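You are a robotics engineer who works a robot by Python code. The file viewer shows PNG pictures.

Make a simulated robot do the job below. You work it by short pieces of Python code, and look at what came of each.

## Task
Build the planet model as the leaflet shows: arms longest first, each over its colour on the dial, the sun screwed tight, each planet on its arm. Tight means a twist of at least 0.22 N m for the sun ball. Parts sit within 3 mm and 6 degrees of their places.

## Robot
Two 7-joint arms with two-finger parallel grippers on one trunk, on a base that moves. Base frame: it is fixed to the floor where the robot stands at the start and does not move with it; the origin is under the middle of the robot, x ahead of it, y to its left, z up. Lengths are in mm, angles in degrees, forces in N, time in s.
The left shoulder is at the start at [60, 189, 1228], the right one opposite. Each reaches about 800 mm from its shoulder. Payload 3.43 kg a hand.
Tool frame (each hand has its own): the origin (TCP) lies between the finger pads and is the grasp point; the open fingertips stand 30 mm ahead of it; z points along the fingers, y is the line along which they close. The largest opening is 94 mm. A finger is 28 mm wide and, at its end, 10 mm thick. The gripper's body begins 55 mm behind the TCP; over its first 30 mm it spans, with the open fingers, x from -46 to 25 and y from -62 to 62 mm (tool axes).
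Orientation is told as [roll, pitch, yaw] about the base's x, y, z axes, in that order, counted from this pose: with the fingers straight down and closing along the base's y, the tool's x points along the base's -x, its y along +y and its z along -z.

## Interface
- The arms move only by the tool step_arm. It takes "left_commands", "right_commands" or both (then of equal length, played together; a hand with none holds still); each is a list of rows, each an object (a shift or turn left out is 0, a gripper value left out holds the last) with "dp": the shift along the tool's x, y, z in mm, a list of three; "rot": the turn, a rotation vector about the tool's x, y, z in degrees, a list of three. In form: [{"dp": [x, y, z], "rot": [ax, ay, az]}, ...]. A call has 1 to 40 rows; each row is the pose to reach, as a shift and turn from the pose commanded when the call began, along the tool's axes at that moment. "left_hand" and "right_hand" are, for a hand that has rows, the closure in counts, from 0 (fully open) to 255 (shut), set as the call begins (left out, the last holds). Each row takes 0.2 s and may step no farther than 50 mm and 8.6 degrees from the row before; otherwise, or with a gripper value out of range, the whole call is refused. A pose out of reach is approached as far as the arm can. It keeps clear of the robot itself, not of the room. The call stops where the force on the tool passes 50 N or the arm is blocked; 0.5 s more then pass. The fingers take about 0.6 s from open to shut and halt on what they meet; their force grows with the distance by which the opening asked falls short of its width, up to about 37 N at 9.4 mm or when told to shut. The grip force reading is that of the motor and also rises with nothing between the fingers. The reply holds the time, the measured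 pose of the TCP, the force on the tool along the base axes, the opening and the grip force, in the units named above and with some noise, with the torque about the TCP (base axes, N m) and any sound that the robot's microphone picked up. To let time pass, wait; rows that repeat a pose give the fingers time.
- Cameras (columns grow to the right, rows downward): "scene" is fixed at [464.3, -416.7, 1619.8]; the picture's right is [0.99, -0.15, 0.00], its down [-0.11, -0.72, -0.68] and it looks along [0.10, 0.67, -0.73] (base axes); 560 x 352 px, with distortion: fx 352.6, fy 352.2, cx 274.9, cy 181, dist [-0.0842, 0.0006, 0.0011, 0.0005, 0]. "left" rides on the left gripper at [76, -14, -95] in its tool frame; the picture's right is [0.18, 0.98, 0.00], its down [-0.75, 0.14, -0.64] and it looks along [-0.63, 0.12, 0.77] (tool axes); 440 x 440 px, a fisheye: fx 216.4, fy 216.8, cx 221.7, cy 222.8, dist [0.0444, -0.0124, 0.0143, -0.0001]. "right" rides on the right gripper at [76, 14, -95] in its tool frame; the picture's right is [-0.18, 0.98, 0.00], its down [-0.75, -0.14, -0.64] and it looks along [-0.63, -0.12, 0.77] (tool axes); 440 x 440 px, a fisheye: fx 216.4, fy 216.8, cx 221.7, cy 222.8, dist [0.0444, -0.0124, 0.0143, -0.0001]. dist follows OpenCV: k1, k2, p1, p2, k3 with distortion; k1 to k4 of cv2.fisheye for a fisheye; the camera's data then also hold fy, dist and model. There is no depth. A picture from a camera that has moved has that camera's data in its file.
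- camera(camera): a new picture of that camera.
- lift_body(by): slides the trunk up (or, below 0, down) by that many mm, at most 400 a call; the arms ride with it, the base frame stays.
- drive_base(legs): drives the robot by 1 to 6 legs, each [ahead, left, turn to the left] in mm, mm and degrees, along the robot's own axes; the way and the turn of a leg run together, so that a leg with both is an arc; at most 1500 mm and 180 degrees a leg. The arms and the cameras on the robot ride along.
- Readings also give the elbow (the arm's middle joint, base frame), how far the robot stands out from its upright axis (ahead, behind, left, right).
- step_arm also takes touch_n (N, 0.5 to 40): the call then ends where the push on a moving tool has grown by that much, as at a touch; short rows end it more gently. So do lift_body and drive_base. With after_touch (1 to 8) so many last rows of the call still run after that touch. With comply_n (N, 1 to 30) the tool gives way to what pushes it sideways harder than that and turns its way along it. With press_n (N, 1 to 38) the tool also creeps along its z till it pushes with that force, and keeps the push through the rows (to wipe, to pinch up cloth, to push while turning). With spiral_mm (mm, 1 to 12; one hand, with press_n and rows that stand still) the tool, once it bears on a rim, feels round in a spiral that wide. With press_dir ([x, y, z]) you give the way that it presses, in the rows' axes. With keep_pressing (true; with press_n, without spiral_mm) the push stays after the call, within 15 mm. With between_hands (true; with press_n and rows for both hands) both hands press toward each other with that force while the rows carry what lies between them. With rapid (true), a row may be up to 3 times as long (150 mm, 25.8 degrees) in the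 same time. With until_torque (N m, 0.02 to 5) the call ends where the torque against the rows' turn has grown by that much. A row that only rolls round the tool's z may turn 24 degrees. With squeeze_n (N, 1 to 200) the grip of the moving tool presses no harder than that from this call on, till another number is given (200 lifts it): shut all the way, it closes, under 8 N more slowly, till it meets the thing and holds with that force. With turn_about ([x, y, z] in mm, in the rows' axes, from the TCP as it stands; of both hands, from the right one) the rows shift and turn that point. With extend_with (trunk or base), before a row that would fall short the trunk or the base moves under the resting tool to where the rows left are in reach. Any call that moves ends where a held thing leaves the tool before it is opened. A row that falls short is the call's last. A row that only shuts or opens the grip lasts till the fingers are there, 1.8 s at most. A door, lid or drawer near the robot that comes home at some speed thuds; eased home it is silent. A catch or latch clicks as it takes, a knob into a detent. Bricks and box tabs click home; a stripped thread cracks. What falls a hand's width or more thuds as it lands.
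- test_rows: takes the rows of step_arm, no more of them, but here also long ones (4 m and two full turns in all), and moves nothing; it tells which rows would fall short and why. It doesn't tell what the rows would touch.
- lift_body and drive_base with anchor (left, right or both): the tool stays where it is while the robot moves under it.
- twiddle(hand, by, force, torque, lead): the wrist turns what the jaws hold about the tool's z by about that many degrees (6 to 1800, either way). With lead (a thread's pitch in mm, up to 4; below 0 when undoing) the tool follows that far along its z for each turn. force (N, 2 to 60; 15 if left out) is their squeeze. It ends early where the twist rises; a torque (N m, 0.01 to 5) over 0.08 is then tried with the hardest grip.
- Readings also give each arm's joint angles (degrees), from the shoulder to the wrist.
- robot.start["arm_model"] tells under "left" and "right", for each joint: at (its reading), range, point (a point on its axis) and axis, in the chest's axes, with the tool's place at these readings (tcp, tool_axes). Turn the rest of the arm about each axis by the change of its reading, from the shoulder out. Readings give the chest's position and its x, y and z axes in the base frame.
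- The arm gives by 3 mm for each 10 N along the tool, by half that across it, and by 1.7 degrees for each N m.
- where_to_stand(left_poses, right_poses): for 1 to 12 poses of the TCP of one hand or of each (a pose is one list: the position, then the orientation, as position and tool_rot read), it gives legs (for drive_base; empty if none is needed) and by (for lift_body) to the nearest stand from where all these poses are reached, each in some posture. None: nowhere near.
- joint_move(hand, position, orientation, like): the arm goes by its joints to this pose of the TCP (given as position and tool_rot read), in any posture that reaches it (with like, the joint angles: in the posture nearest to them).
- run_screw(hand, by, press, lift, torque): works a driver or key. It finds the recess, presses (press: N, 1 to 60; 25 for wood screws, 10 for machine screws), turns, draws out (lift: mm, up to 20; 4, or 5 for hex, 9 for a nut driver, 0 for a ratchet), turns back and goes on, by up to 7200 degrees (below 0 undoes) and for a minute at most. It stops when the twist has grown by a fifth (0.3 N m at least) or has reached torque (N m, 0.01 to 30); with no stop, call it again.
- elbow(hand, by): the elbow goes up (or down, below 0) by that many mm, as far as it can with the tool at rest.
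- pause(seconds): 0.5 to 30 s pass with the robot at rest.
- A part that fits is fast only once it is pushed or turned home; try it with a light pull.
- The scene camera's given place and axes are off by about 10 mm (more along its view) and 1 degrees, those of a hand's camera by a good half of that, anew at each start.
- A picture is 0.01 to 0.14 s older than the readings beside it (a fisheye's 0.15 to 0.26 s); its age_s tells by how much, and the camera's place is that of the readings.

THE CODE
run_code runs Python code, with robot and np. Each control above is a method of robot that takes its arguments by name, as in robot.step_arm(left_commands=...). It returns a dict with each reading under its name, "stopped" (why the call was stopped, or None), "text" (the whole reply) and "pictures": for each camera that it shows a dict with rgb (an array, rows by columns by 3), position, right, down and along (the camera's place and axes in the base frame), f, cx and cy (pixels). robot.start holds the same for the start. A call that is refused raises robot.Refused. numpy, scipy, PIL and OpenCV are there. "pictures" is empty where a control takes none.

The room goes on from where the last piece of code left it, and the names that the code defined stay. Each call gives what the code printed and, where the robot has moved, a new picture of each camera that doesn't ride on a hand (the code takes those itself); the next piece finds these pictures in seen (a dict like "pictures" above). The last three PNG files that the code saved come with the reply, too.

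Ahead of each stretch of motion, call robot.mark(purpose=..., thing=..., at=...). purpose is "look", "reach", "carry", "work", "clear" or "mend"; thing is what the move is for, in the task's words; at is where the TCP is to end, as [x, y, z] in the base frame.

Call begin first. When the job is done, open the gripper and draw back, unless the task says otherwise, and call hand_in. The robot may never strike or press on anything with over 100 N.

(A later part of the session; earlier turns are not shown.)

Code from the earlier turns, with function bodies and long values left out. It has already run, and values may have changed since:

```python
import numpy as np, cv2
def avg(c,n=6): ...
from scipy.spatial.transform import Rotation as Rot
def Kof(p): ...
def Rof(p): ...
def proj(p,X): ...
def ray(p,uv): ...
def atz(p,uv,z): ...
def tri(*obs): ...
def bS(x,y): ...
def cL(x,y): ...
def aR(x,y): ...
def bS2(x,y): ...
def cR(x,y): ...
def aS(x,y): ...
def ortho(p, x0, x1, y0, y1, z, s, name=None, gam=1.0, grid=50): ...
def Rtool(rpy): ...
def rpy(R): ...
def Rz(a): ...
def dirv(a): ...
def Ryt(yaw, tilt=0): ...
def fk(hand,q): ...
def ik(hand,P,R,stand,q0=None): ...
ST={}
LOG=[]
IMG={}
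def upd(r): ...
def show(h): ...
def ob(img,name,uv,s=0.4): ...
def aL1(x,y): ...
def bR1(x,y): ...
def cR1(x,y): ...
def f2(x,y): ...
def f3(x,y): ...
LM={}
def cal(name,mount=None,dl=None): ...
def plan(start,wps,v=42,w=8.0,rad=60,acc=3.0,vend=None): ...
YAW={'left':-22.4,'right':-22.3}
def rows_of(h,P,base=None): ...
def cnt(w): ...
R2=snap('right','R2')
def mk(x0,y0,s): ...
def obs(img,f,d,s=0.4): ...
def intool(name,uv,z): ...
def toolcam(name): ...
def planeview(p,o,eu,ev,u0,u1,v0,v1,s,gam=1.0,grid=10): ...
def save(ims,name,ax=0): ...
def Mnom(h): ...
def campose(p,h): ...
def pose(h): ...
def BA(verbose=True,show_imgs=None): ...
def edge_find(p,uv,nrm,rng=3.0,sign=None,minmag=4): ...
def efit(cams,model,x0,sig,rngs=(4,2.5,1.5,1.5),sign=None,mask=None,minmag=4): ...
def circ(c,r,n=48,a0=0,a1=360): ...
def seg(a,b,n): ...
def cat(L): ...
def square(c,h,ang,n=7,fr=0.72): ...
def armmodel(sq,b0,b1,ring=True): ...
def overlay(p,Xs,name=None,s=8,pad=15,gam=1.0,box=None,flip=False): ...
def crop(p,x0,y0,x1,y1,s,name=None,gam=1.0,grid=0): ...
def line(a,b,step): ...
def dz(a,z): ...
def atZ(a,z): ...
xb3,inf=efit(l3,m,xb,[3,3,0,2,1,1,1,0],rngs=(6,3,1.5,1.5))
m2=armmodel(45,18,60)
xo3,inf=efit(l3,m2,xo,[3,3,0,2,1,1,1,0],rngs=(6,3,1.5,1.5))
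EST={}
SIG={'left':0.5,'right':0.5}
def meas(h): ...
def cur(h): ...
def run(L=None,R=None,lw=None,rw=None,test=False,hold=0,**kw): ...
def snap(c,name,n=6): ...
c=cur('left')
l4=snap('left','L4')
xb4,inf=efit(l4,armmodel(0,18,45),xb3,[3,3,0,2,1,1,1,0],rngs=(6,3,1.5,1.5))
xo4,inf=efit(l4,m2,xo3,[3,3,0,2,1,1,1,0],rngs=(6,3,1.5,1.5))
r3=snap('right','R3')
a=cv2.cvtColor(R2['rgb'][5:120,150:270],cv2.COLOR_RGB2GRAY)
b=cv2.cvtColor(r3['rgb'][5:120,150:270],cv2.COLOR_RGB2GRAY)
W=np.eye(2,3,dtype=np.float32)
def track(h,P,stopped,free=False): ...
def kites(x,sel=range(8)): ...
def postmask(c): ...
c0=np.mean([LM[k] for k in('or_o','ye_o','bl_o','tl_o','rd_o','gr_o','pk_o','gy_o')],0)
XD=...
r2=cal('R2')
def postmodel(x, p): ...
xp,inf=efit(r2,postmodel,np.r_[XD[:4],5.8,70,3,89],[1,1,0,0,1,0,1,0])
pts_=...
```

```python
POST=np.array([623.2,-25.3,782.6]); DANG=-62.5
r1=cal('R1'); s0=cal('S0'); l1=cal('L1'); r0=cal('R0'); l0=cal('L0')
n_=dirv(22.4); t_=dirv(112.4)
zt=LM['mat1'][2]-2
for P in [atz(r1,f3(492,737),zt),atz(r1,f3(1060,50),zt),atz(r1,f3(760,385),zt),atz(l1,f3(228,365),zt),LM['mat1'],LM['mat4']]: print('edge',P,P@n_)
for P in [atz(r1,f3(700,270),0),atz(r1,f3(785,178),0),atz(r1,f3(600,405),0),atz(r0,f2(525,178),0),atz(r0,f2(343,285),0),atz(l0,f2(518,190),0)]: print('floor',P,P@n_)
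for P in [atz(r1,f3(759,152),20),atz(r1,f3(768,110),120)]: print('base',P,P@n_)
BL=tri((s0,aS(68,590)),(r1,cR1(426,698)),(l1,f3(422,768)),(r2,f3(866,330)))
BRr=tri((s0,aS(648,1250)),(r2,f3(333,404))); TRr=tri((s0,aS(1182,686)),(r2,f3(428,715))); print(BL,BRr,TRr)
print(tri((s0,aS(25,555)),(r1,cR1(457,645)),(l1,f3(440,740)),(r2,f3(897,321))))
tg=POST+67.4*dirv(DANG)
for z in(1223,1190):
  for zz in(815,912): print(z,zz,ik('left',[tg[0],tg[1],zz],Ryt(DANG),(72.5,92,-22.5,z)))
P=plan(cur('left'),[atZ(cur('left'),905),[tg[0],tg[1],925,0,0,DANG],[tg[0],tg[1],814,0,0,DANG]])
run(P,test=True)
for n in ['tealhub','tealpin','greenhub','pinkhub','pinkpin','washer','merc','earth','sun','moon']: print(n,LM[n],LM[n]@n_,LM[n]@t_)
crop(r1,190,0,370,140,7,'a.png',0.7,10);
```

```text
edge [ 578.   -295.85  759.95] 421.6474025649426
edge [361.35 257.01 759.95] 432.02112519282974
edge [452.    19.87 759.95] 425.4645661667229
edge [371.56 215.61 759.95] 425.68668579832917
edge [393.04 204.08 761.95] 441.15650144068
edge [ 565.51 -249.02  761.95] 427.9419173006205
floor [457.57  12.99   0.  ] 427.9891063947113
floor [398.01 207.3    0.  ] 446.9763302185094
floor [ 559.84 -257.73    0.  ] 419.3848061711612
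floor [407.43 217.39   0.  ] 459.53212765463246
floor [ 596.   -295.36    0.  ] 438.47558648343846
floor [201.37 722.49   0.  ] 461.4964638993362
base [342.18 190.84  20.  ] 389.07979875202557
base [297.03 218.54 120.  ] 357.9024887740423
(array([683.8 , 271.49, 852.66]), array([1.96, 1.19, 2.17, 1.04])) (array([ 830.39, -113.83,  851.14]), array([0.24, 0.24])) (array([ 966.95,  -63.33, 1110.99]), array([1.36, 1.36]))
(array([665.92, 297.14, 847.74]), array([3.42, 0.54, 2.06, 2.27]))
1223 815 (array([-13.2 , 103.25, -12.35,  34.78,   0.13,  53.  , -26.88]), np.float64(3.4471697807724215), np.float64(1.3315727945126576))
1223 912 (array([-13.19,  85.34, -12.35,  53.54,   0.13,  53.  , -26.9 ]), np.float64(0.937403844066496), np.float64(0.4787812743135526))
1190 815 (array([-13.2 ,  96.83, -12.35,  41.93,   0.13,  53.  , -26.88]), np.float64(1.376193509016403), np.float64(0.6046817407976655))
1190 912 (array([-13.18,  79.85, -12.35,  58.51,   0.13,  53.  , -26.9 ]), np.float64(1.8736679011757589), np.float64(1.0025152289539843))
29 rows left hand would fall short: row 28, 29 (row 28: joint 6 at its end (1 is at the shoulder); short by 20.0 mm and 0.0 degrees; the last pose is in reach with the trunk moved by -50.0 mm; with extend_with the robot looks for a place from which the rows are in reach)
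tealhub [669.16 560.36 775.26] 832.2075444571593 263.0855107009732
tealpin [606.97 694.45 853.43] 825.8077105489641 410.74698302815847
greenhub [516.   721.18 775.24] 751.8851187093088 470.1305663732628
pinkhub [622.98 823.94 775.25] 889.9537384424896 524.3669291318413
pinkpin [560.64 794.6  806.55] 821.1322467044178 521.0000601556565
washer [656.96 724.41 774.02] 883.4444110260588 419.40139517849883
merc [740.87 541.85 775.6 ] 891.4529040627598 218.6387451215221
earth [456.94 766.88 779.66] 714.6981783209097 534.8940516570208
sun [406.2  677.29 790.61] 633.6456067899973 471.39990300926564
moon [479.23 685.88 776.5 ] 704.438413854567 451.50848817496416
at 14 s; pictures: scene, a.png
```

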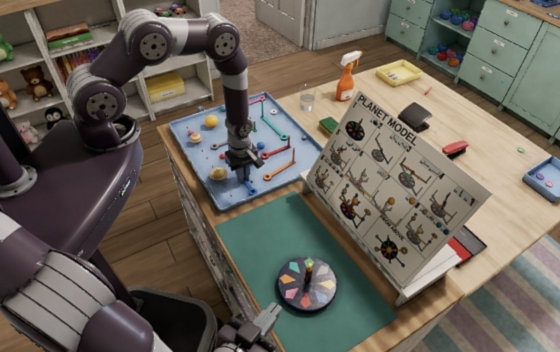

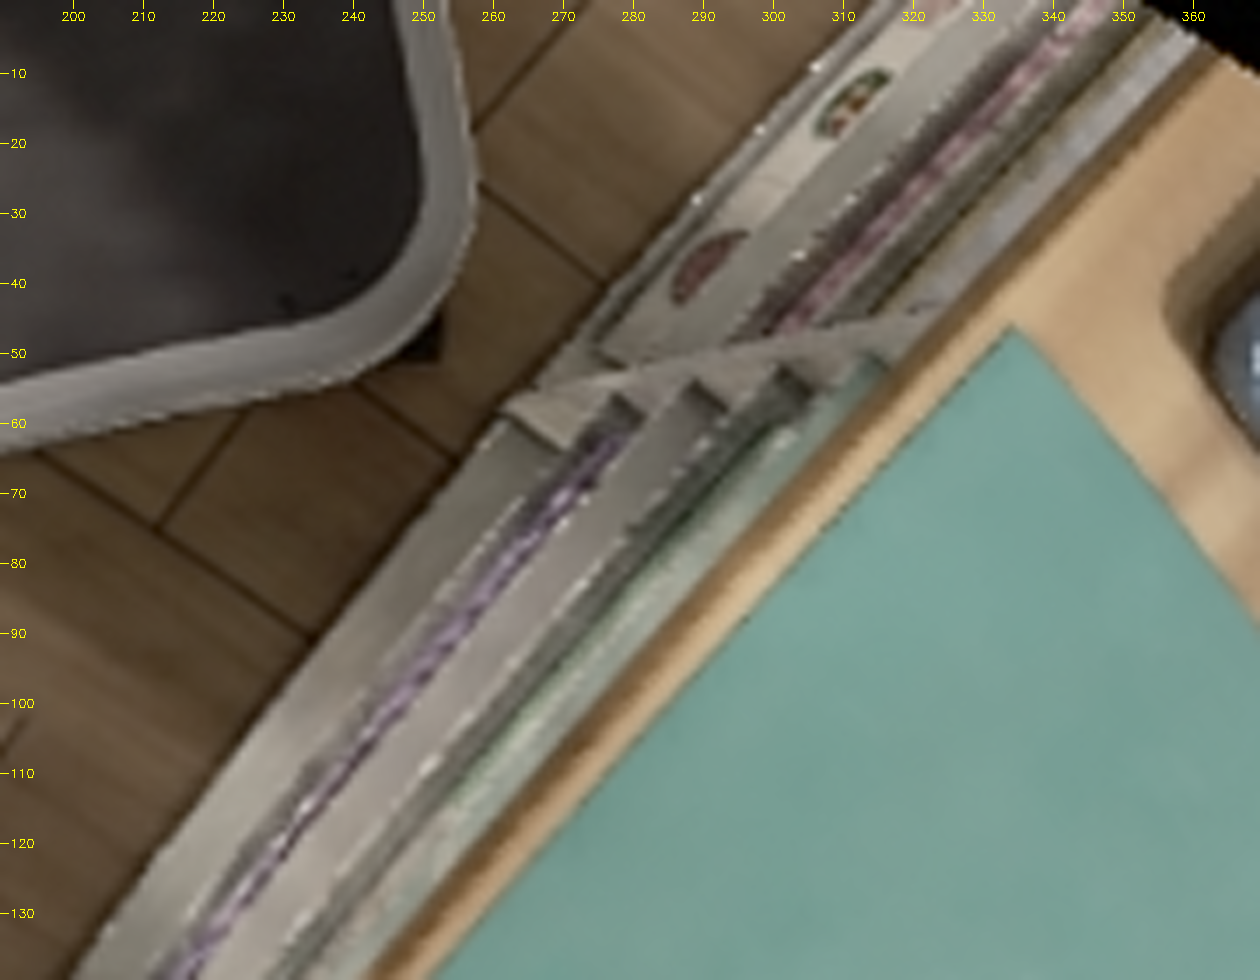

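```python
def dang(a): d=LM[a+'pin']-LM[a+'hub']; return np.degrees(np.arctan2(d[1],d[0]))
def az(P,st): s=np.array(st[:2])+(Rz(st[2])@[60,189,0])[:2]; return np.degrees(np.arctan2(P[1]-s[1],P[0]-s[0]))
def table(st):
    T={}
    for a,k,tl in(('teal',4,0),('yel',1,0),('or',5,0),('red',7,0),('green',3,0),('pink',6,-30),('grey',2,0)):
        T[a]=(atZ(LM[a+'hub']+34*dirv(dang(a)),797),dang(a),tl); T['P'+a]=(atZ(POST+34*dirv(DANG+45*k),850),DANG+45*k,tl)
    T['Pblue']=(atZ(tg,814),DANG,0); T['PblueH']=(atZ(tg,925),DANG,0)
    for n,tl in(('washer',22),('merc',15),('earth',10),('sun',0),('sat',20),('venus',0),('jup',0),('mars',0),('moon',0),('nep',22),('ura',0)): T[n]=(atZ(LM[n]-25*np.sin(np.radians(tl))*dirv(az(LM[n],st)),800),az(LM[n],st),tl)
    for n,r,k,tl in(('Pnep',164,0,22),('Psat',132,1,20),('Pmoon',110,3,0),('Psun',0,0,0)):
        P=POST+r*dirv(DANG+45*k); T[n]=(atZ(P-25*np.sin(np.radians(tl))*dirv(az(P,st)),900),az(P,st),tl)
    return T
for z in(1215,1180,1145):
    st=(100,103,-22.5,z); out=[]
    for k,(P,yw,tl) in table(st).items():
        q,e,er=ik('left',P,Ryt(yw,tl),st); out.append('%s[%d %d %d %d %d %d|%.0f]'%(k,*q[1:].round(),e))
    print(z,' '.join(out))
```

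```text
1215 teal[99 -2 31 0 52 77|0] Pteal[61 22 70 0 27 150|0] yel[61 29 75 0 14 67|0] Pyel[74 12 53 0 41 16|0] or[62 29 74 0 15 11|0] Por[60 22 71 0 27 -161|0] red[70 21 64 0 25 -10|0] Pred[69 16 60 0 36 -69|0] green[92 4 38 0 46 -118|0] Pgreen[65 19 65 0 31 103|0] pink[114 -12 20 30 33 123|24] Ppink[53 47 51 -56 36 -53|0] grey[59 32 79 0 10 -34|0] Pgrey[70 15 58 0 37 59|0] Pblue[92 1 36 0 50 -24|0] PblueH[70 7 51 0 52 -24|0] washer[112 -12 20 0 38 0|2] merc[91 5 38 0 31 0|0] earth[87 8 43 0 33 0|0] sun[71 20 62 0 27 0|0] sat[43 65 98 0 -46 0|0] venus[61 29 75 0 15 0|0] jup[56 35 83 0 7 0|0] mars[52 39 89 1 0 -1|0] moon[80 13 51 0 36 0|0] nep[57 39 78 0 -15 0|0] ura[56 35 82 0 7 0|0] Pnep[77 7 45 0 29 0|0] Psat[72 11 51 0 27 -1|0] Pmoon[54 21 73 0 32 0|0] Psun[58 18 68 0 36 0|0]
1180 teal[88 3 39 0 50 77|0] Pteal[55 22 74 0 29 150|0] yel[55 30 80 0 16 67|0] Pyel[68 12 57 0 42 16|0] or[56 29 79 0 17 11|0] Por[55 22 74 0 29 -161|0] red[63 22 68 0 26 -10|0] Pred[63 16 63 0 37 -69|0] green[83 7 45 0 46 -118|0] Pgreen[59 19 69 0 33 103|0] pink[110 -12 20 27 38 126|15] Ppink[47 46 57 -55 37 -55|0] grey[52 32 84 0 12 -34|0] Pgrey[64 15 62 0 39 59|0] Pblue[84 5 42 0 49 -24|0] PblueH[69 -2 59 0 53 -24|0] washer[94 0 32 0 32 0|0] merc[82 8 45 0 30 0|0] earth[79 10 48 0 32 0|0] sun[64 21 67 0 28 0|0] sat[35 64 106 0 -44 0|0] venus[55 29 80 0 16 0|0] jup[49 35 88 0 9 0|0] mars[49 32 99 2 0 -2|0] moon[73 14 56 0 37 0|0] nep[50 39 83 0 -14 0|0] ura[49 35 87 0 9 0|0] Pnep[71 8 48 0 31 0|0] Psat[66 11 54 0 29 -1|0] Pmoon[49 20 76 0 35 0|0] Psun[54 17 71 0 39 0|0]
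1145 teal[80 6 45 0 50 77|0] Pteal[50 21 77 0 32 150|0] yel[49 29 84 0 18 67|0] Pyel[63 13 60 0 44 16|0] or[50 29 83 0 19 11|0] Por[49 22 78 0 31 -161|0] red[58 22 72 0 28 -10|0] Pred[58 16 66 0 40 -69|0] green[76 9 50 0 46 -118|0] Pgreen[54 19 72 0 36 103|0] pink[107 -12 20 26 42 128|7] Ppink[42 43 63 -53 38 -57|0] grey[46 32 88 0 14 -34|0] Pgrey[59 15 65 0 41 59|0] Pblue[77 6 47 0 50 -24|0] PblueH[69 -12 69 0 53 -24|2] washer[85 4 39 0 30 0|0] merc[75 10 49 0 30 0|0] earth[73 12 53 0 33 0|0] sun[58 21 71 0 29 0|0] sat[27 62 113 0 -42 0|0] venus[49 29 84 0 18 0|0] jup[43 34 92 0 11 0|0] mars[39 38 99 0 4 0|0] moon[67 15 60 0 38 0|0] nep[44 38 88 0 -12 0|0] ura[43 34 92 0 11 0|0] Pnep[66 8 51 0 33 0|0] Psat[62 11 56 0 31 0|0] Pmoon[45 19 78 0 38 0|0] Psun[49 16 73 0 42 0|0]
at 14 s; pictures: none, as the robot has not moved
```

```python
robot.mark(purpose='carry',thing='blue arm (longest)',at=[float(tg[0]),float(tg[1]),814])
c=cur('left'); run(plan(c,[atZ(c,945)],v=40,acc=2.5))
r=upd(robot.drive_base(legs=[[22,21,0]],anchor='right')); print(r['stopped'],r['robot x, y, heading'],r['left_position'],r['right_position'])
r=upd(robot.lift_body(by=-38,anchor='right')); print(r['stopped'],r['chest position'],r['left_position'],r['right_position'],r['left_width'])
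for h in('left','right'): EST[h]=meas(h); SIG[h]=0.7
print(EST)
l5=snap('left','L5'); crop(l5,0,0,440,310,3,'a.png',1.1,20);
```

```text
L t 15.5 est [499.08 373.36 945.73  -0.03  -0.08 111.09] meas-aim [-1.12 -1.51  1.31 -0.05 -0.02  0.06] F [0.8, -0.6, -0.1] M [-0.01, 0.02, -0.02] w 11.0 ff 24.7 q [ 46  29  32 106   0  12  88] chest z 1223.3
    ["left joints allow a turn about the tool's z of: [260.0, -80.0]"]
None [96.7, 104.9, -22.6] [526.5, 385.8, 947.1] [499.2, -176.7, 964.1]
None [100.2, 104.2, 1188.9] [528.8, 385.7, 909.0] [500.3, -176.7, 964.9] 11.0
{'left': array([527.73, 384.72, 908.9 ,  -0.02,  -0.1 , 111.1 ]), 'right': array([ 500.29, -176.8 ,  964.61,    0.13,  -69.9 ,   47.69])}
at 18 s; pictures: scene, a.png
```

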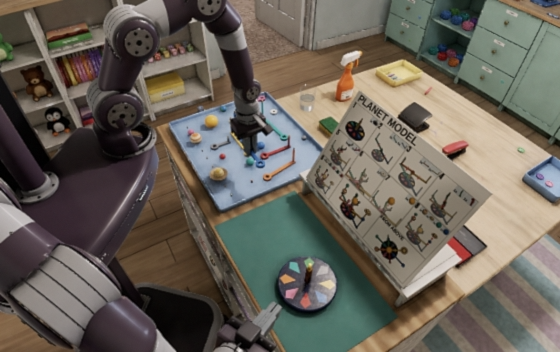

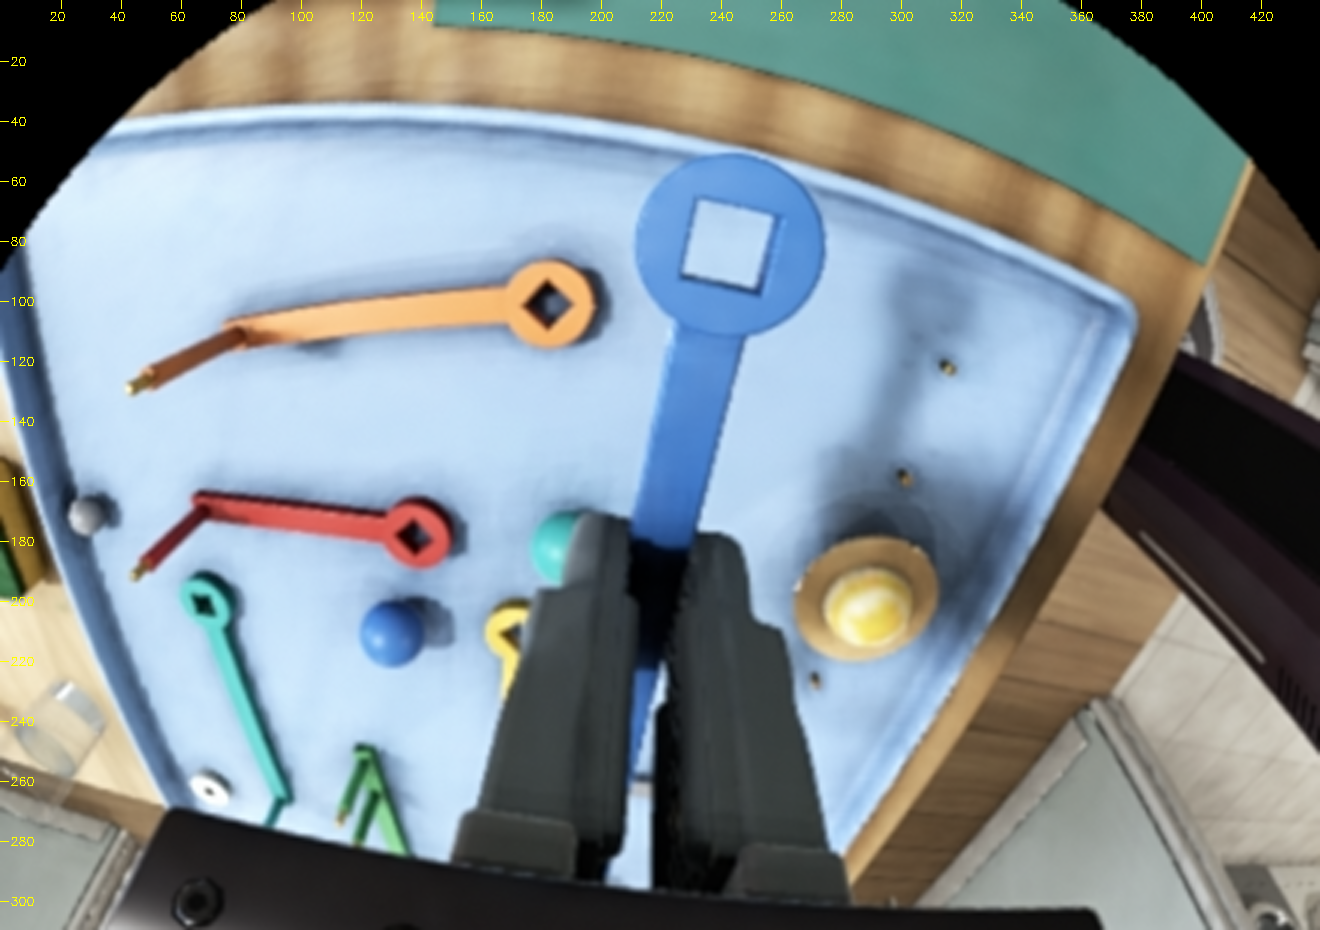

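```python
def boxpts(x0,x1,y0,y1,z0,z1,st=12):
    g=[np.linspace(a,b,max(2,int(np.ceil((b-a)/st))+1)) for a,b in((x0,x1),(y0,y1),(z0,z1))]
    return np.stack(np.meshgrid(*g),-1).reshape(-1,3)
def handpts(h,w,st=10):
    s=1 if h=='left' else -1; a=w/2
    L=[boxpts(-14,14,a,a+10,0,30,6),boxpts(-14,14,-a-10,-a,0,30,6),boxpts(-15,15,a,a+16,-55,0,st),boxpts(-15,15,-a-16,-a,-55,0,st),boxpts(-46,25,-62,62,-85,-52,st),boxpts(-50,45,-50,50,-240,-85,20),boxpts(55,105,-14*s-22,-14*s+22,-130,-80,st)]
    return np.vstack(L)
from scipy.spatial import cKDTree
BLp=np.array([683.8,271.5,852.]); BRp=np.array([830.4,-113.8,851.]); TRp=np.array([967,-63.3,1111.])
def quad(o,a,b,st=6):
    u=np.linspace(0,1,int(np.linalg.norm(a)/st)+2); v=np.linspace(0,1,int(np.linalg.norm(b)/st)+2); return (o+u[:,None,None]*a+v[None,:,None]*b).reshape(-1,3)
eL=(BRp-BLp)/np.linalg.norm(BRp-BLp); SC=np.array([665.9,297.1,850.])
OBST={'leaflet':np.vstack([quad(BLp,BRp-BLp,TRp-BRp),quad(SC,eL*455,dirv(21)*190),quad(SC,dirv(21)*190,np.array([0,0,-90.]))]),
      'post':np.vstack([circ(POST+[0,0,z],7 if z<69 else 3,8)[0] for z in range(0,90,3)])}
def armpts(c,ang,L,zpin,extra=None):
    d=dirv(ang); P=[circ(c,14,16)[0],circ(c-[0,0,9],14,16)[0]]
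    for s in(-5.5,5.5): P.append(seg(c+s*dirv(ang+90)-[0,0,3],c+s*dirv(ang+90)+((extra or L)+5)*d-[0,0,3],int((extra or L)/4))[0])
    for l in([L]+([extra] if extra else [])):
        for z in np.arange(0,zpin+.1,3): P.append(circ(c+l*d+[0,0,z],3,4)[0])
    return np.vstack(P)
def ballpts(c,r):
    v=np.random.RandomState(0).randn(250,3); return c+r*v/np.linalg.norm(v,axis=1)[:,None]
RAD={'sun':24,'jup':19,'sat':16,'ura':13,'nep':12.5,'earth':11,'venus':11,'mars':9,'merc':8,'moon':7}
ARM={'blue':(164,0,0),'teal':(148,4,0),'yel':(132,1,45),'or':(116,5,45),'red':(100,7,45),'green':(84,3,45),'pink':(68,6,0),'grey':(56,2,0)}
for a in ARM:
    if a!='blue': OBST['arm_'+a]=armpts(LM[a+'hub'],dang(a),ARM[a][0],LM[a+'pin'][2]-LM[a+'hub'][2]+1,111 if a=='green' else None)
for b in RAD: OBST[b]=ballpts(LM[b],RAD[b])
OBST['sat']=np.vstack([OBST['sat'],circ(LM['sat'],28.5,40)[0]])
OBST['glass']=np.vstack([circ([752,720,z],36,30)[0] for z in range(760,870,8)])
def clear(h,P,w,held=None,skip=(),lim=30,other=True):
    pts=handpts(h,w); pts=pts if held is None else np.vstack([pts,held])
    O={k:v for k,v in OBST.items() if k not in skip}
    if other:
        o='right' if h=='left' else 'left'; e=EST[o]; O[o]=handpts(o,ST[o+'_width'])@Rtool(e[3:]).T+e[:3]
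    Q=[]; 
    for a,b in zip([EST[h]]+list(P[:-1]),P): Q+=[(a+b)/2,b]
    W=np.stack([pts@Rtool(x[3:]).T+x[:3] for x in Q]); out={}
    for k,v in O.items():
        d=cKDTree(v).query(W.reshape(-1,3),distance_upper_bound=lim)[0].reshape(len(Q),-1).min(1)
        if d.min()<lim: out[k]=(round(float(d.min()),1),int(d.argmin()//2)+1)
    print('clearance',len(P),'rows',out); return out
print(atz(s0,bS(1178,235),760))
HUB=np.array([67.4,0.1,20.9])
def heldarm(hub,L,zpin,extra=None): return hub+armpts(np.zeros(3),0,L,zpin,extra)*[-1,1,-1]
def tcp_for(hub,world,rp): return np.r_[np.array(world)-Rtool(rp)@hub,rp]
T=tcp_for(HUB,POST+[0,0,89+8+9],[0,0,DANG]); print(T)
P=plan(cur('left'),[[560,200,935,0,0,45],dz(T,22),T],rad=[80,20])
clear('left',P,11,heldarm(HUB,164,88)); run(P,test=True)
```

```text
[798.42 734.41 760.  ]
[654.23 -85.13 909.5    0.     0.   -62.5 ]
clearance 25 rows {'post': (14.9, 25)}
25 rows every row is in reach
at 18 s; pictures: scene
```

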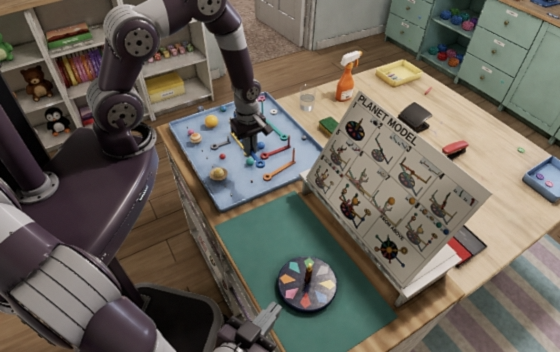

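```python
OBST['glass']=np.vstack([circ([775,715,z],38,30)[0] for z in range(760,880,8)])
run(P)
l6=snap('left','L6'); r4=snap('right','R4')
crop(l6,100,0,380,260,5,'a.png',0.9,10); crop(r4,100,0,340,220,5,'b.png',0.7,10);
```

```text
L t 24.1 est [654.01 -84.99 909.97   0.14   0.   -62.42] meas-aim [-0.23  0.14  0.49  0.23  0.    0.13] F [0.2, 0.0, -0.6] M [0.03, 0.01, 0.01] w 11.0 ff 25.0 q [-16  67   9  52   0  52 -24] chest z 1187.6
    ["left joints allow a turn about the tool's z of: [140.0, -190.0]"]
at 24 s; pictures: scene, a.png, b.png
```

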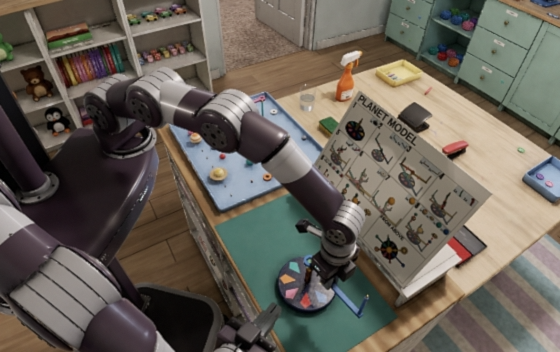

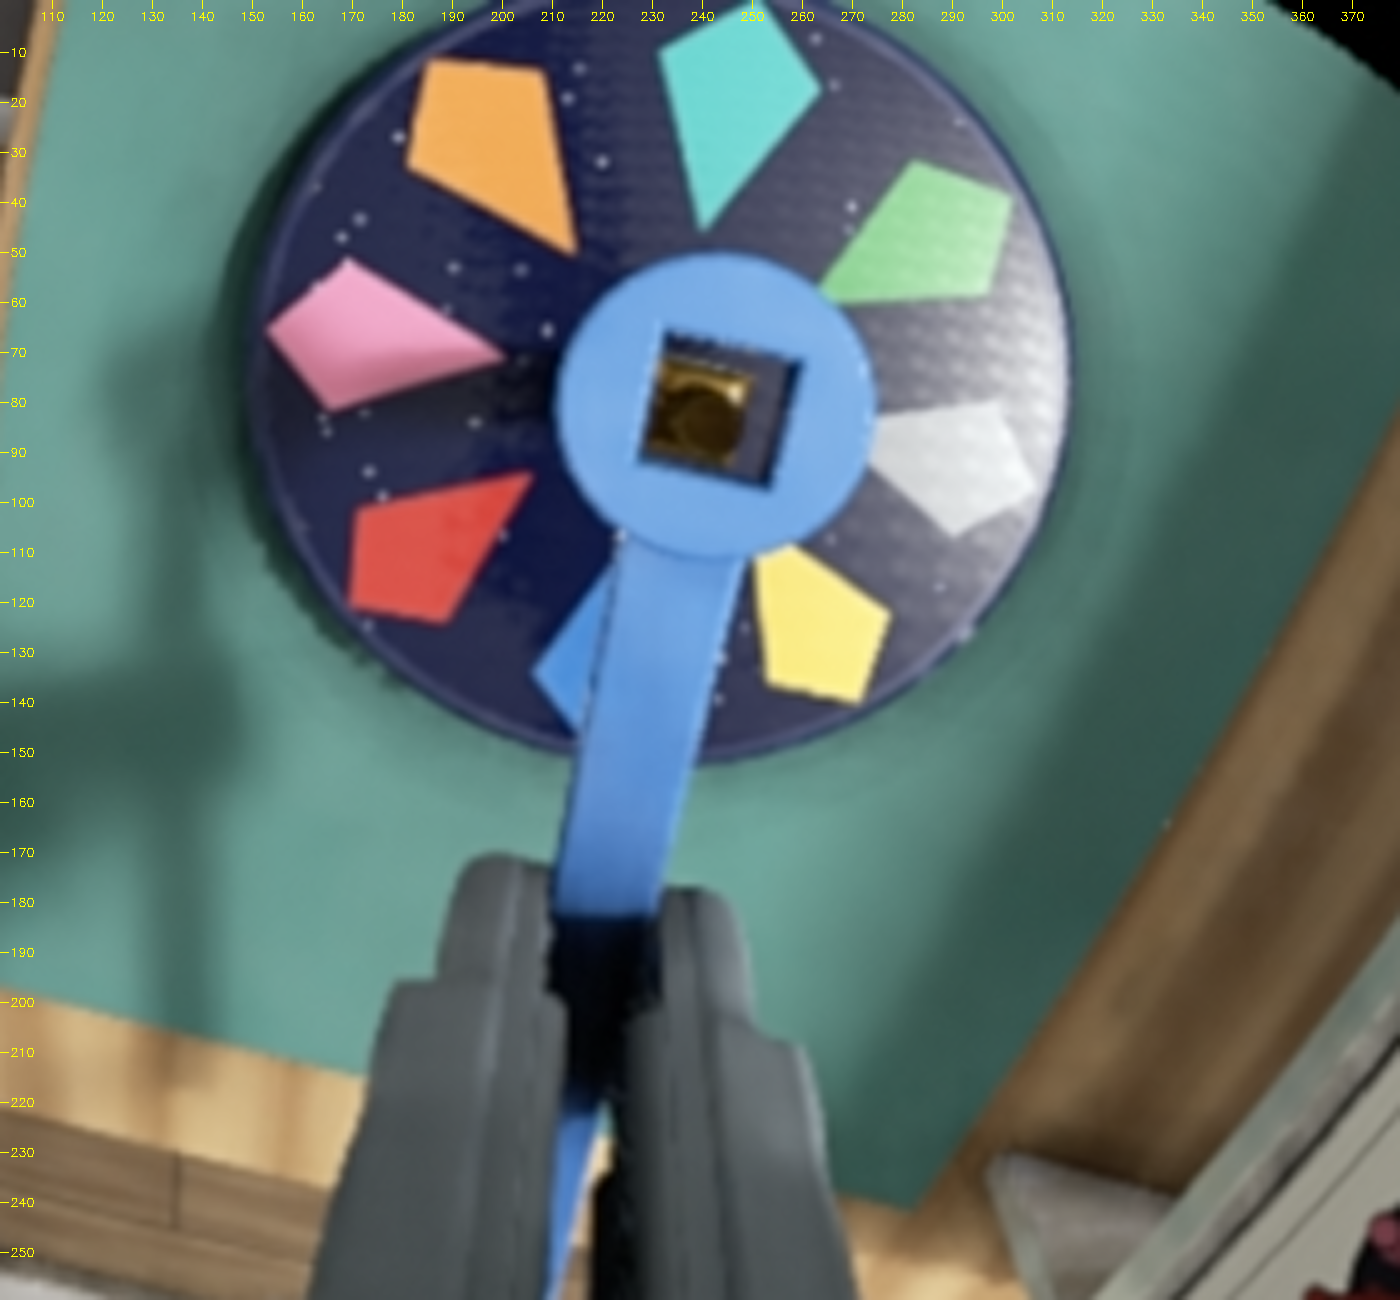

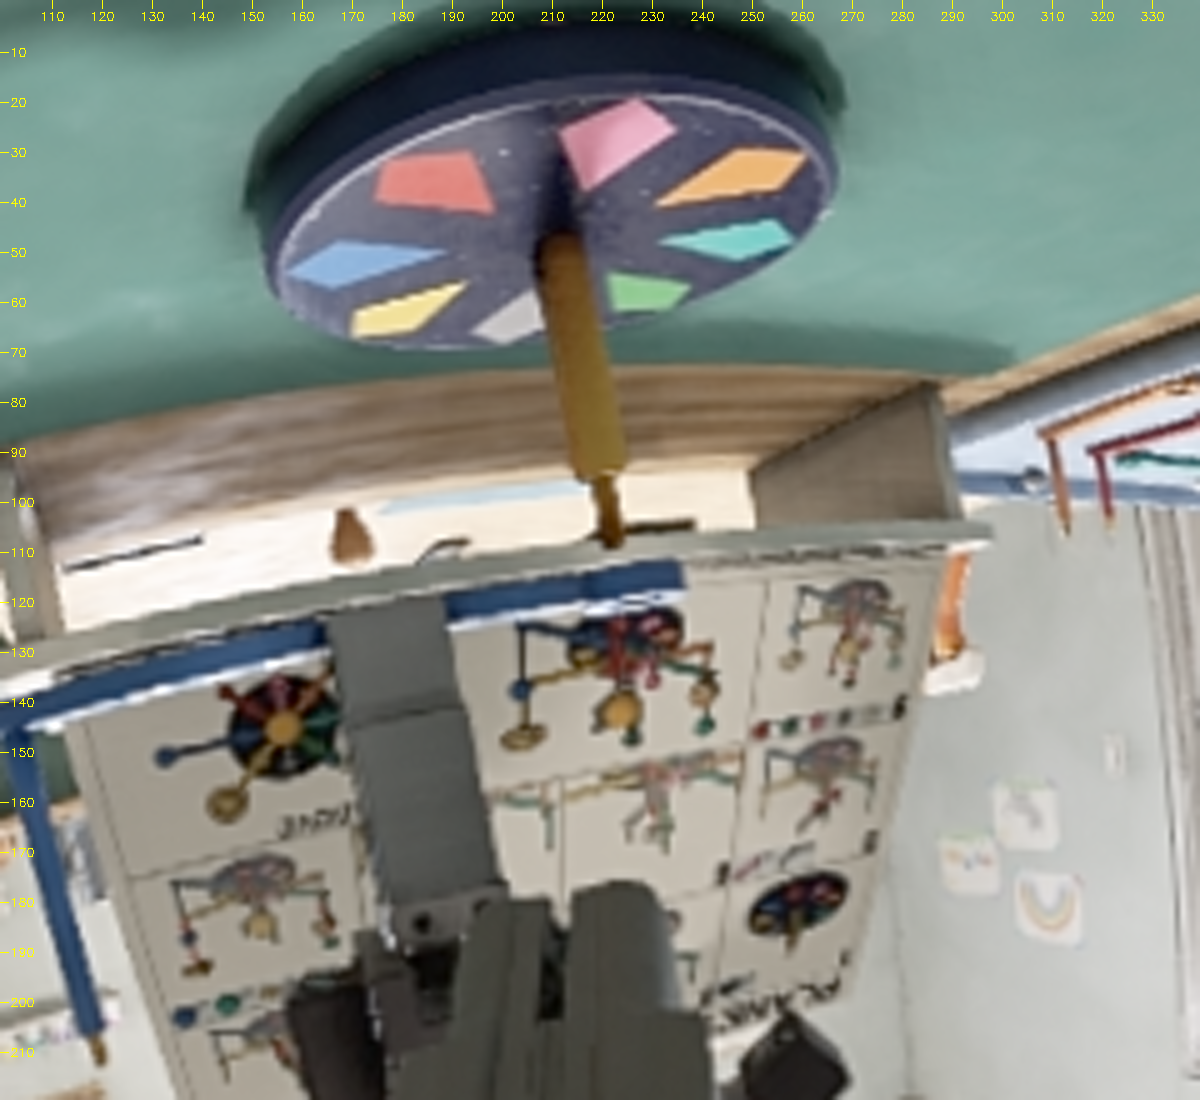

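```python
def dialmodel(x,p): # x,y,z,ang,ri,ro,rs,ws,rx,ry
    X,T=kites(np.r_[0,0,0,x[3:8]]); Q=Rot.from_rotvec(np.radians([x[8],x[9],0])).as_matrix(); return X@Q.T+x[:3],T@Q.T
def occl(pts3,margin=3):
    def mk_(p,X,uv): return cKDTree(proj(p,pts3)).query(uv)[0]>margin
    return mk_
def dense_arm(c,ang,L):
    P=[circ(c+[0,0,z],r,60)[0] for r in np.arange(1,14.6,1.5) for z in(0,-9)]
    for s in np.linspace(-5.7,5.7,7):
        for z in(-1,-9): P.append(seg(c+s*dirv(ang+90)+[0,0,z],c+s*dirv(ang+90)+(L+5)*dirv(ang)+[0,0,z],int(L))[0])
    return np.vstack(P)
hw=l6['tcp']+l6['Rt']@HUB
xh,inf=efit(l6,armmodel(0,18,45),np.r_[hw,DANG,14.1,6.13,5.9,-1],[1,1,0,1,.5,.5,.5,0],rngs=(2,1.5,1.5)); print('hub',xh,inf['mad'],inf['inl'],l6['Rt'].T@(xh[:3]-l6['tcp']))
msk=occl(dense_arm(xh[:3],DANG,164))
xd,inf=efit(l6,dialmodel,np.r_[POST,DANG,28.75,72.56,59.4,13.9,0,0],[3,3,0,2,1,1,1,1,0,0],mask=msk); print('dial',xd,inf['n'],inf['mad'],inf['inl'])
xd2,inf=efit(l6,dialmodel,xd,[3,3,0,2,1,1,1,1,1,1],mask=msk); print('dial tilt',xd2,inf['n'],inf['mad'],inf['inl'])
c=overlay(l6,np.vstack([square(xd[:3]+[0,0,68],5.85,xd[3],9,1)[0],circ(xd[:3]+[0,0,89],3,20)[0],square(xh[:3],6.13,xh[3],9,1)[0],square(xh[:3]-[0,0,8.5],6.13,xh[3],5,1)[0]]),None,20,8,0.6)
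c2=overlay(l6,square(xh[:3],6.13,xh[3],2,1)[0],None,20,8,0.6)
save([c[:min(len(c),len(c2))],c2[:min(len(c),len(c2))]],'a.png',1)
xr,inf=efit(r4,dialmodel,np.r_[POST,DANG,28.75,72.56,59.4,13.9,0,0],[3,3,3,2,0,0,0,0,0,0],mask=postmask(POST)); print('dial R',xr,inf['mad'])
overlay(r4,np.vstack([circ(xh[:3]+xr[:3]-xd[:3],14.1,30)[0],circ(xh[:3]+xr[:3]-xd[:3]-[0,0,8.5],14.1,30)[0],circ(xr[:3]+[0,0,89],3,12)[0],square(xr[:3]+[0,0,68],5.85,xr[3],4,1)[0]]),'b.png',20,10,0.7);
```

```text
hub [622.78 -25.01 889.07 -62.76  14.14   6.11   6.05  -1.  ] 0.1 0.96 [67.63  0.04 20.9 ]
dial [624.57 -26.91 782.6  -62.5   28.36  72.54  59.15  13.93   0.     0.  ] 166 0.09 0.99
dial tilt [624.59 -26.88 782.6  -62.5   28.34  72.56  59.15  13.93  -0.24   0.25] 166 0.09 0.99
dial R [624.97 -24.06 783.14 -62.42  28.75  72.56  59.4   13.9    0.     0.  ] 0.08
at 24 s; pictures: b.png
```

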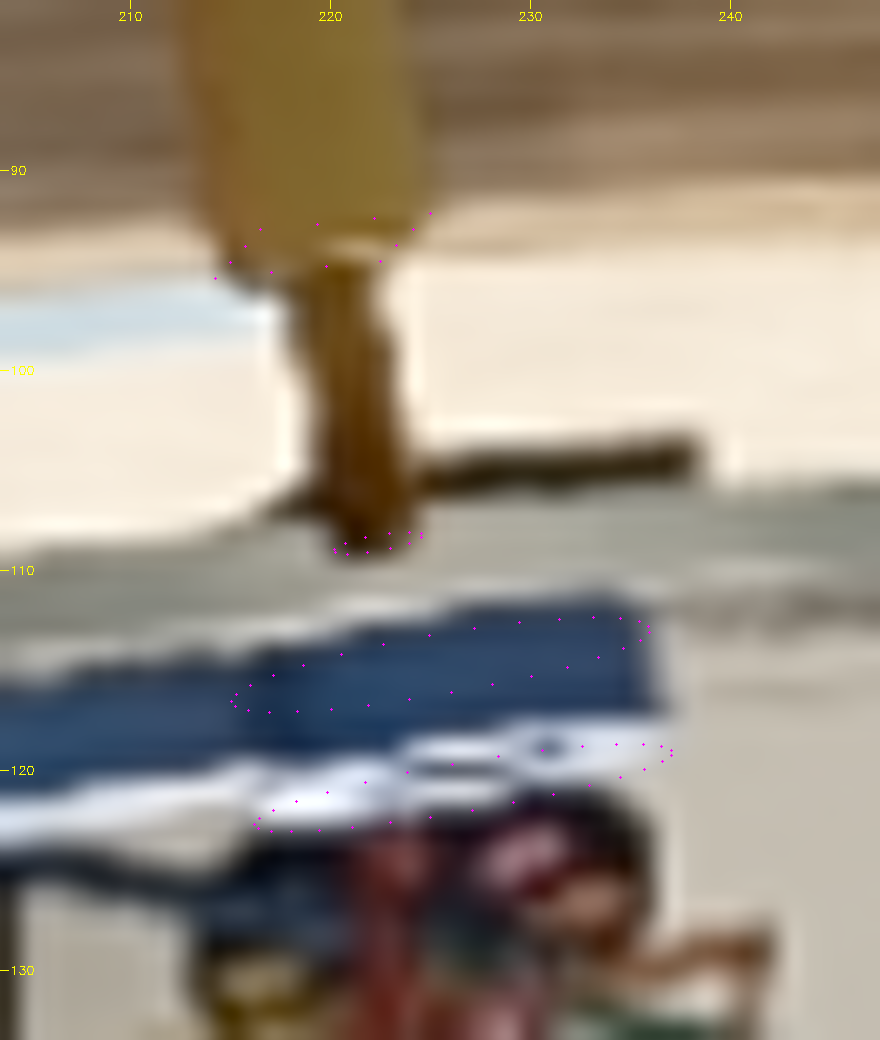

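```python
HUB=l6['Rt'].T@(xh[:3]-l6['tcp'])
c=cur('left'); rp=[0,0,c[5]+(xd[3]-xh[3])]
T=tcp_for(HUB,np.r_[xd[:2],782.6+68+4+8.7],rp); print(T-c)
run(plan(c,[atZ(T,c[2]-4),T],v=12,rad=4,acc=1.5))
def look_post(name,L,sq,ang,hub,placed=(),b1=45,img=True):
    l=snap('left',name); hw=l['tcp']+l['Rt']@hub
    xh,inf=efit(l,armmodel(sq,18,b1),np.r_[hw,ang,14.14,6.11,6.0,-0.7],[1,1,0,1,.3,.3,.3,0],rngs=(2.5,1.5,1.5),mask=lambda p,X,uv:np.ones(len(X),bool)); print('hub',xh,inf['mad'],inf['inl'],l['Rt'].T@(xh[:3]-l['tcp']))
    oc=np.vstack([dense_arm(xh[:3],ang,L)]+list(placed)+[handpts('left',12,4)[:6000]@l['Rt'].T+l['tcp']])
    xd,inf=efit(l,dialmodel,np.r_[POST,DANG,28.36,72.54,59.15,13.93,0,0],[3,3,2,2,0,0,0,0,0,0],mask=occl(oc),rngs=(5,3,1.5,1.5)); print('dial',xd[:4],inf['n'],inf['mad'],inf['inl'])
    print('offset',xd[:2]-xh[:2],'yaw',(xd[3]-xh[3]+22.5)%45-22.5,'hub top over dial',xh[2]-xd[2])
    return l,xh,xd
l7,xh,xd=look_post('L7',164,0,DANG,HUB)
c1=overlay(l7,np.vstack([square(xd[:3]+[0,0,68],5.85,xd[3],9,1)[0],circ(xd[:3]+[0,0,89],3,20)[0],square(xh[:3],6.13,xh[3],9,1)[0]]),None,16,8,0.6,box=(215,55,275,110))
c2=crop(l7,215,55,275,110,16,None,0.6,10)
save([c1,c2],'a.png',1)
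```

```text
[  2.11  -1.73 -25.77  -0.14  -0.     0.26]
L t 25.4 est [656.08 -86.79 883.44  -0.05  -0.06 -62.23] meas-aim [-0.07 -0.13 -1.51 -0.16 -0.21 -0.22] F [-0.8, -0.6, 0.1] M [0.01, -0.01, 0.0] w 11.0 ff 24.7 q [-16  72   9  48   0  51 -24] chest z 1187.6
    ["left joints allow a turn about the tool's z of: [140.0, -190.0]"]
hub [624.59 -26.95 862.47 -62.61  14.13   6.16   6.07  -0.7 ] 0.09 0.94 [67.64  0.03 20.9 ]
dial [624.22 -27.8  781.5  -62.33] 166 0.09 0.98
offset [-0.36 -0.85] yaw 0.2774903976222589 hub top over dial 80.96801246661255
at 25 s; pictures: scene, a.png
```

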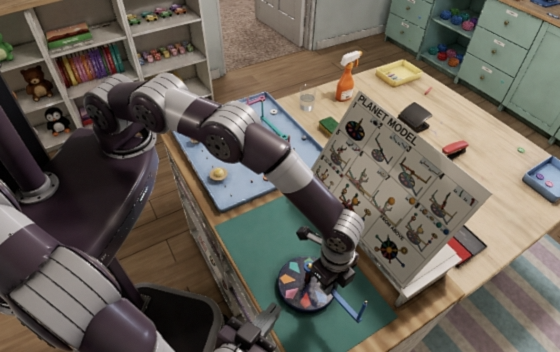

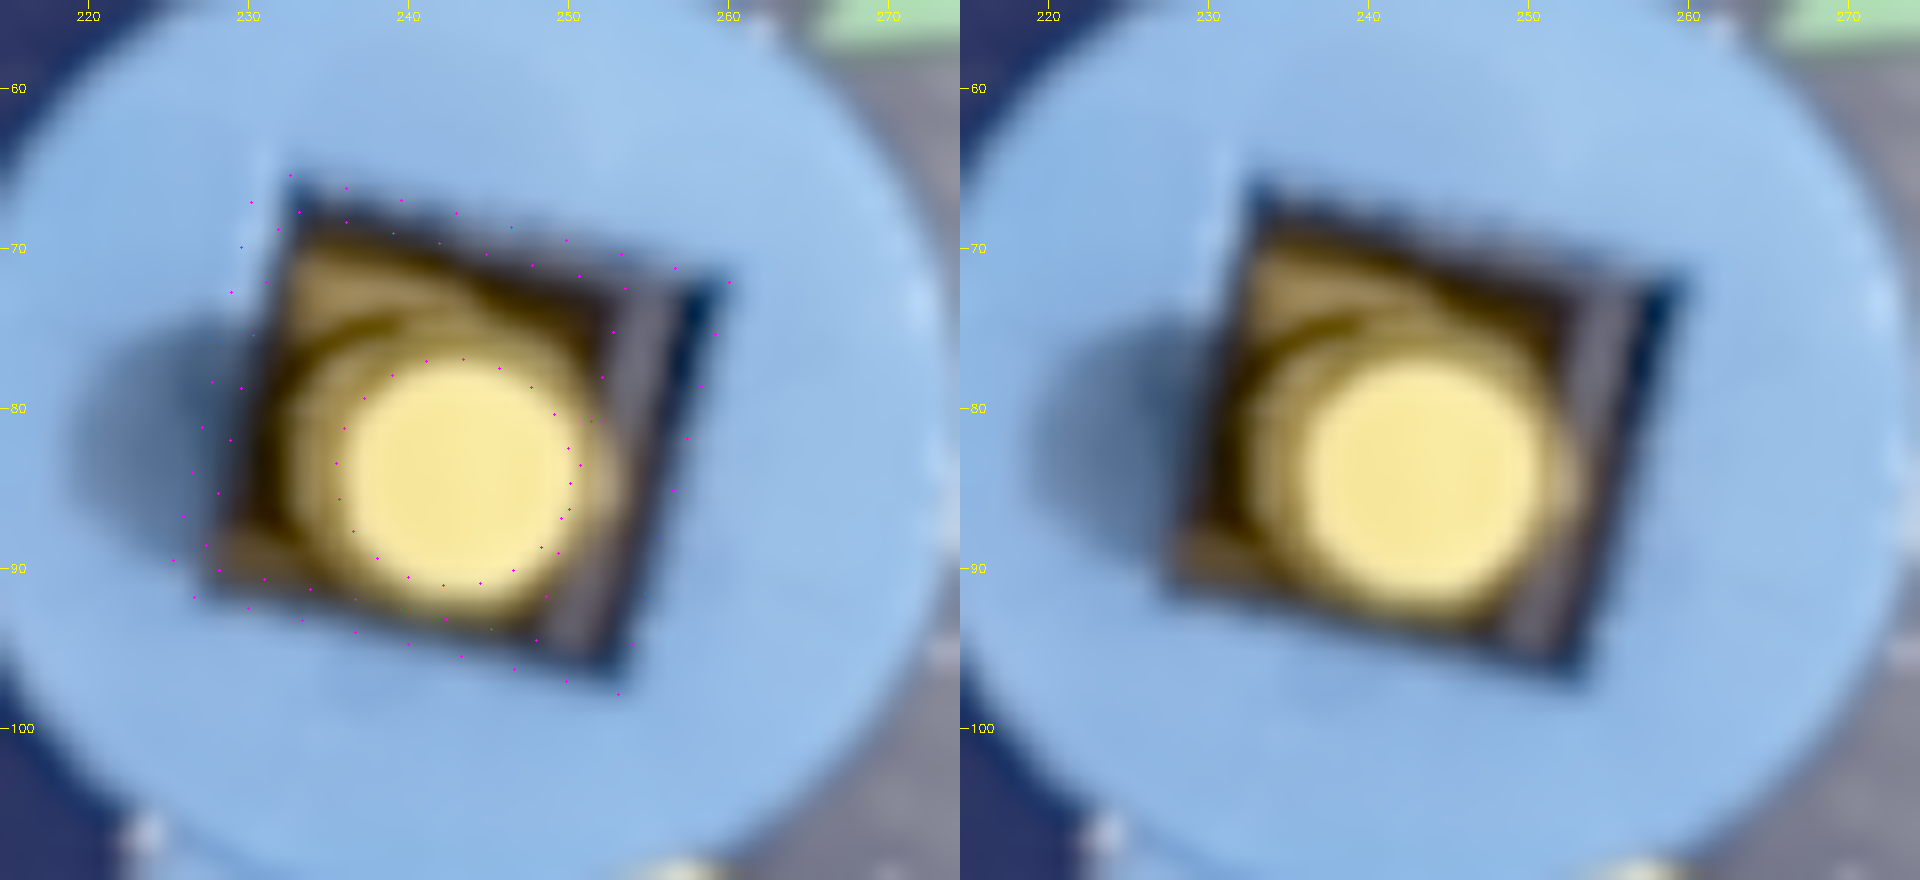

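```python
def tipfit(l,c,r=3.2):
    x,inf=efit(l,lambda x,p:circ(x[:3],x[3],32),np.r_[c,r],[1.5,1.5,0,0.5],rngs=(2,1.5,1.5)); return x,inf['mad'],inf['inl']
xt=tipfit(l7,xd[:3]+[0,0,89]); print(xt, xt[0][:2]-xh[:2])
HUB=l7['Rt'].T@(xh[:3]-l7['tcp'])
off=0.5*(xt[0][:2]+xd[:2])-xh[:2]
c=cur('left'); A=c.copy(); A[:2]+=off; A[3:5]=0; A[5]+=0.25; A[:2]+= (Rtool(c[3:])@HUB-Rtool(A[3:])@HUB)[:2]
h=xh[2]-xd[2]-8.7; print('hub bottom over dial',h,A-c)
P=[dz(A,-0.5),dz(A,-1.5)]+line(dz(A,-1.5),dz(A,-12),2.6)+line(dz(A,-12),dz(A,-h-2),5)
r=run(P,touch_n=3)
l8,xh,xd=look_post('L8',164,0,DANG,HUB)
crop(l8,120,0,360,240,4,'a.png',0.8,10); r5=snap('right','R5'); crop(r5,100,0,340,220,5,'b.png',0.7,10);
```

```text
(array([624.51, -27.82, 870.5 ,   3.08]), 0.12, 1.0) [-0.07 -0.87]
hub bottom over dial 72.26801246661255 [ 0.04 -0.75  0.    0.05  0.06  0.25]
L t 30.2 est [656.01 -87.68 811.86  -0.03  -0.05 -61.98] meas-aim [-0.31 -0.38  2.69 -0.08 -0.12 -0.01] F [1.0, -0.1, 1.3] M [0.02, -0.03, -0.02] w 11.0 ff 24.7 q [-16  85   6  38   0  50 -24] chest z 1187.6
    ["left joints allow a turn about the tool's z of: [150.0, -190.0]", "stopped in row 20 (left hand): the force on the tool changed by as much as was asked; the commanded pose now lies on the row's line, as far along as the tool got"]
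hub [624.01 -27.84 790.9  -61.59  13.94   6.46   5.82  -0.7 ] 0.18 0.78 [67.87 -0.13 20.9 ]
dial [624.63 -28.09 781.15 -62.54] 118 0.09 0.91
offset [ 0.62 -0.25] yaw -0.9486215180363828 hub top over dial 9.751007720437428
at 30 s; pictures: scene, a.png, b.png
```

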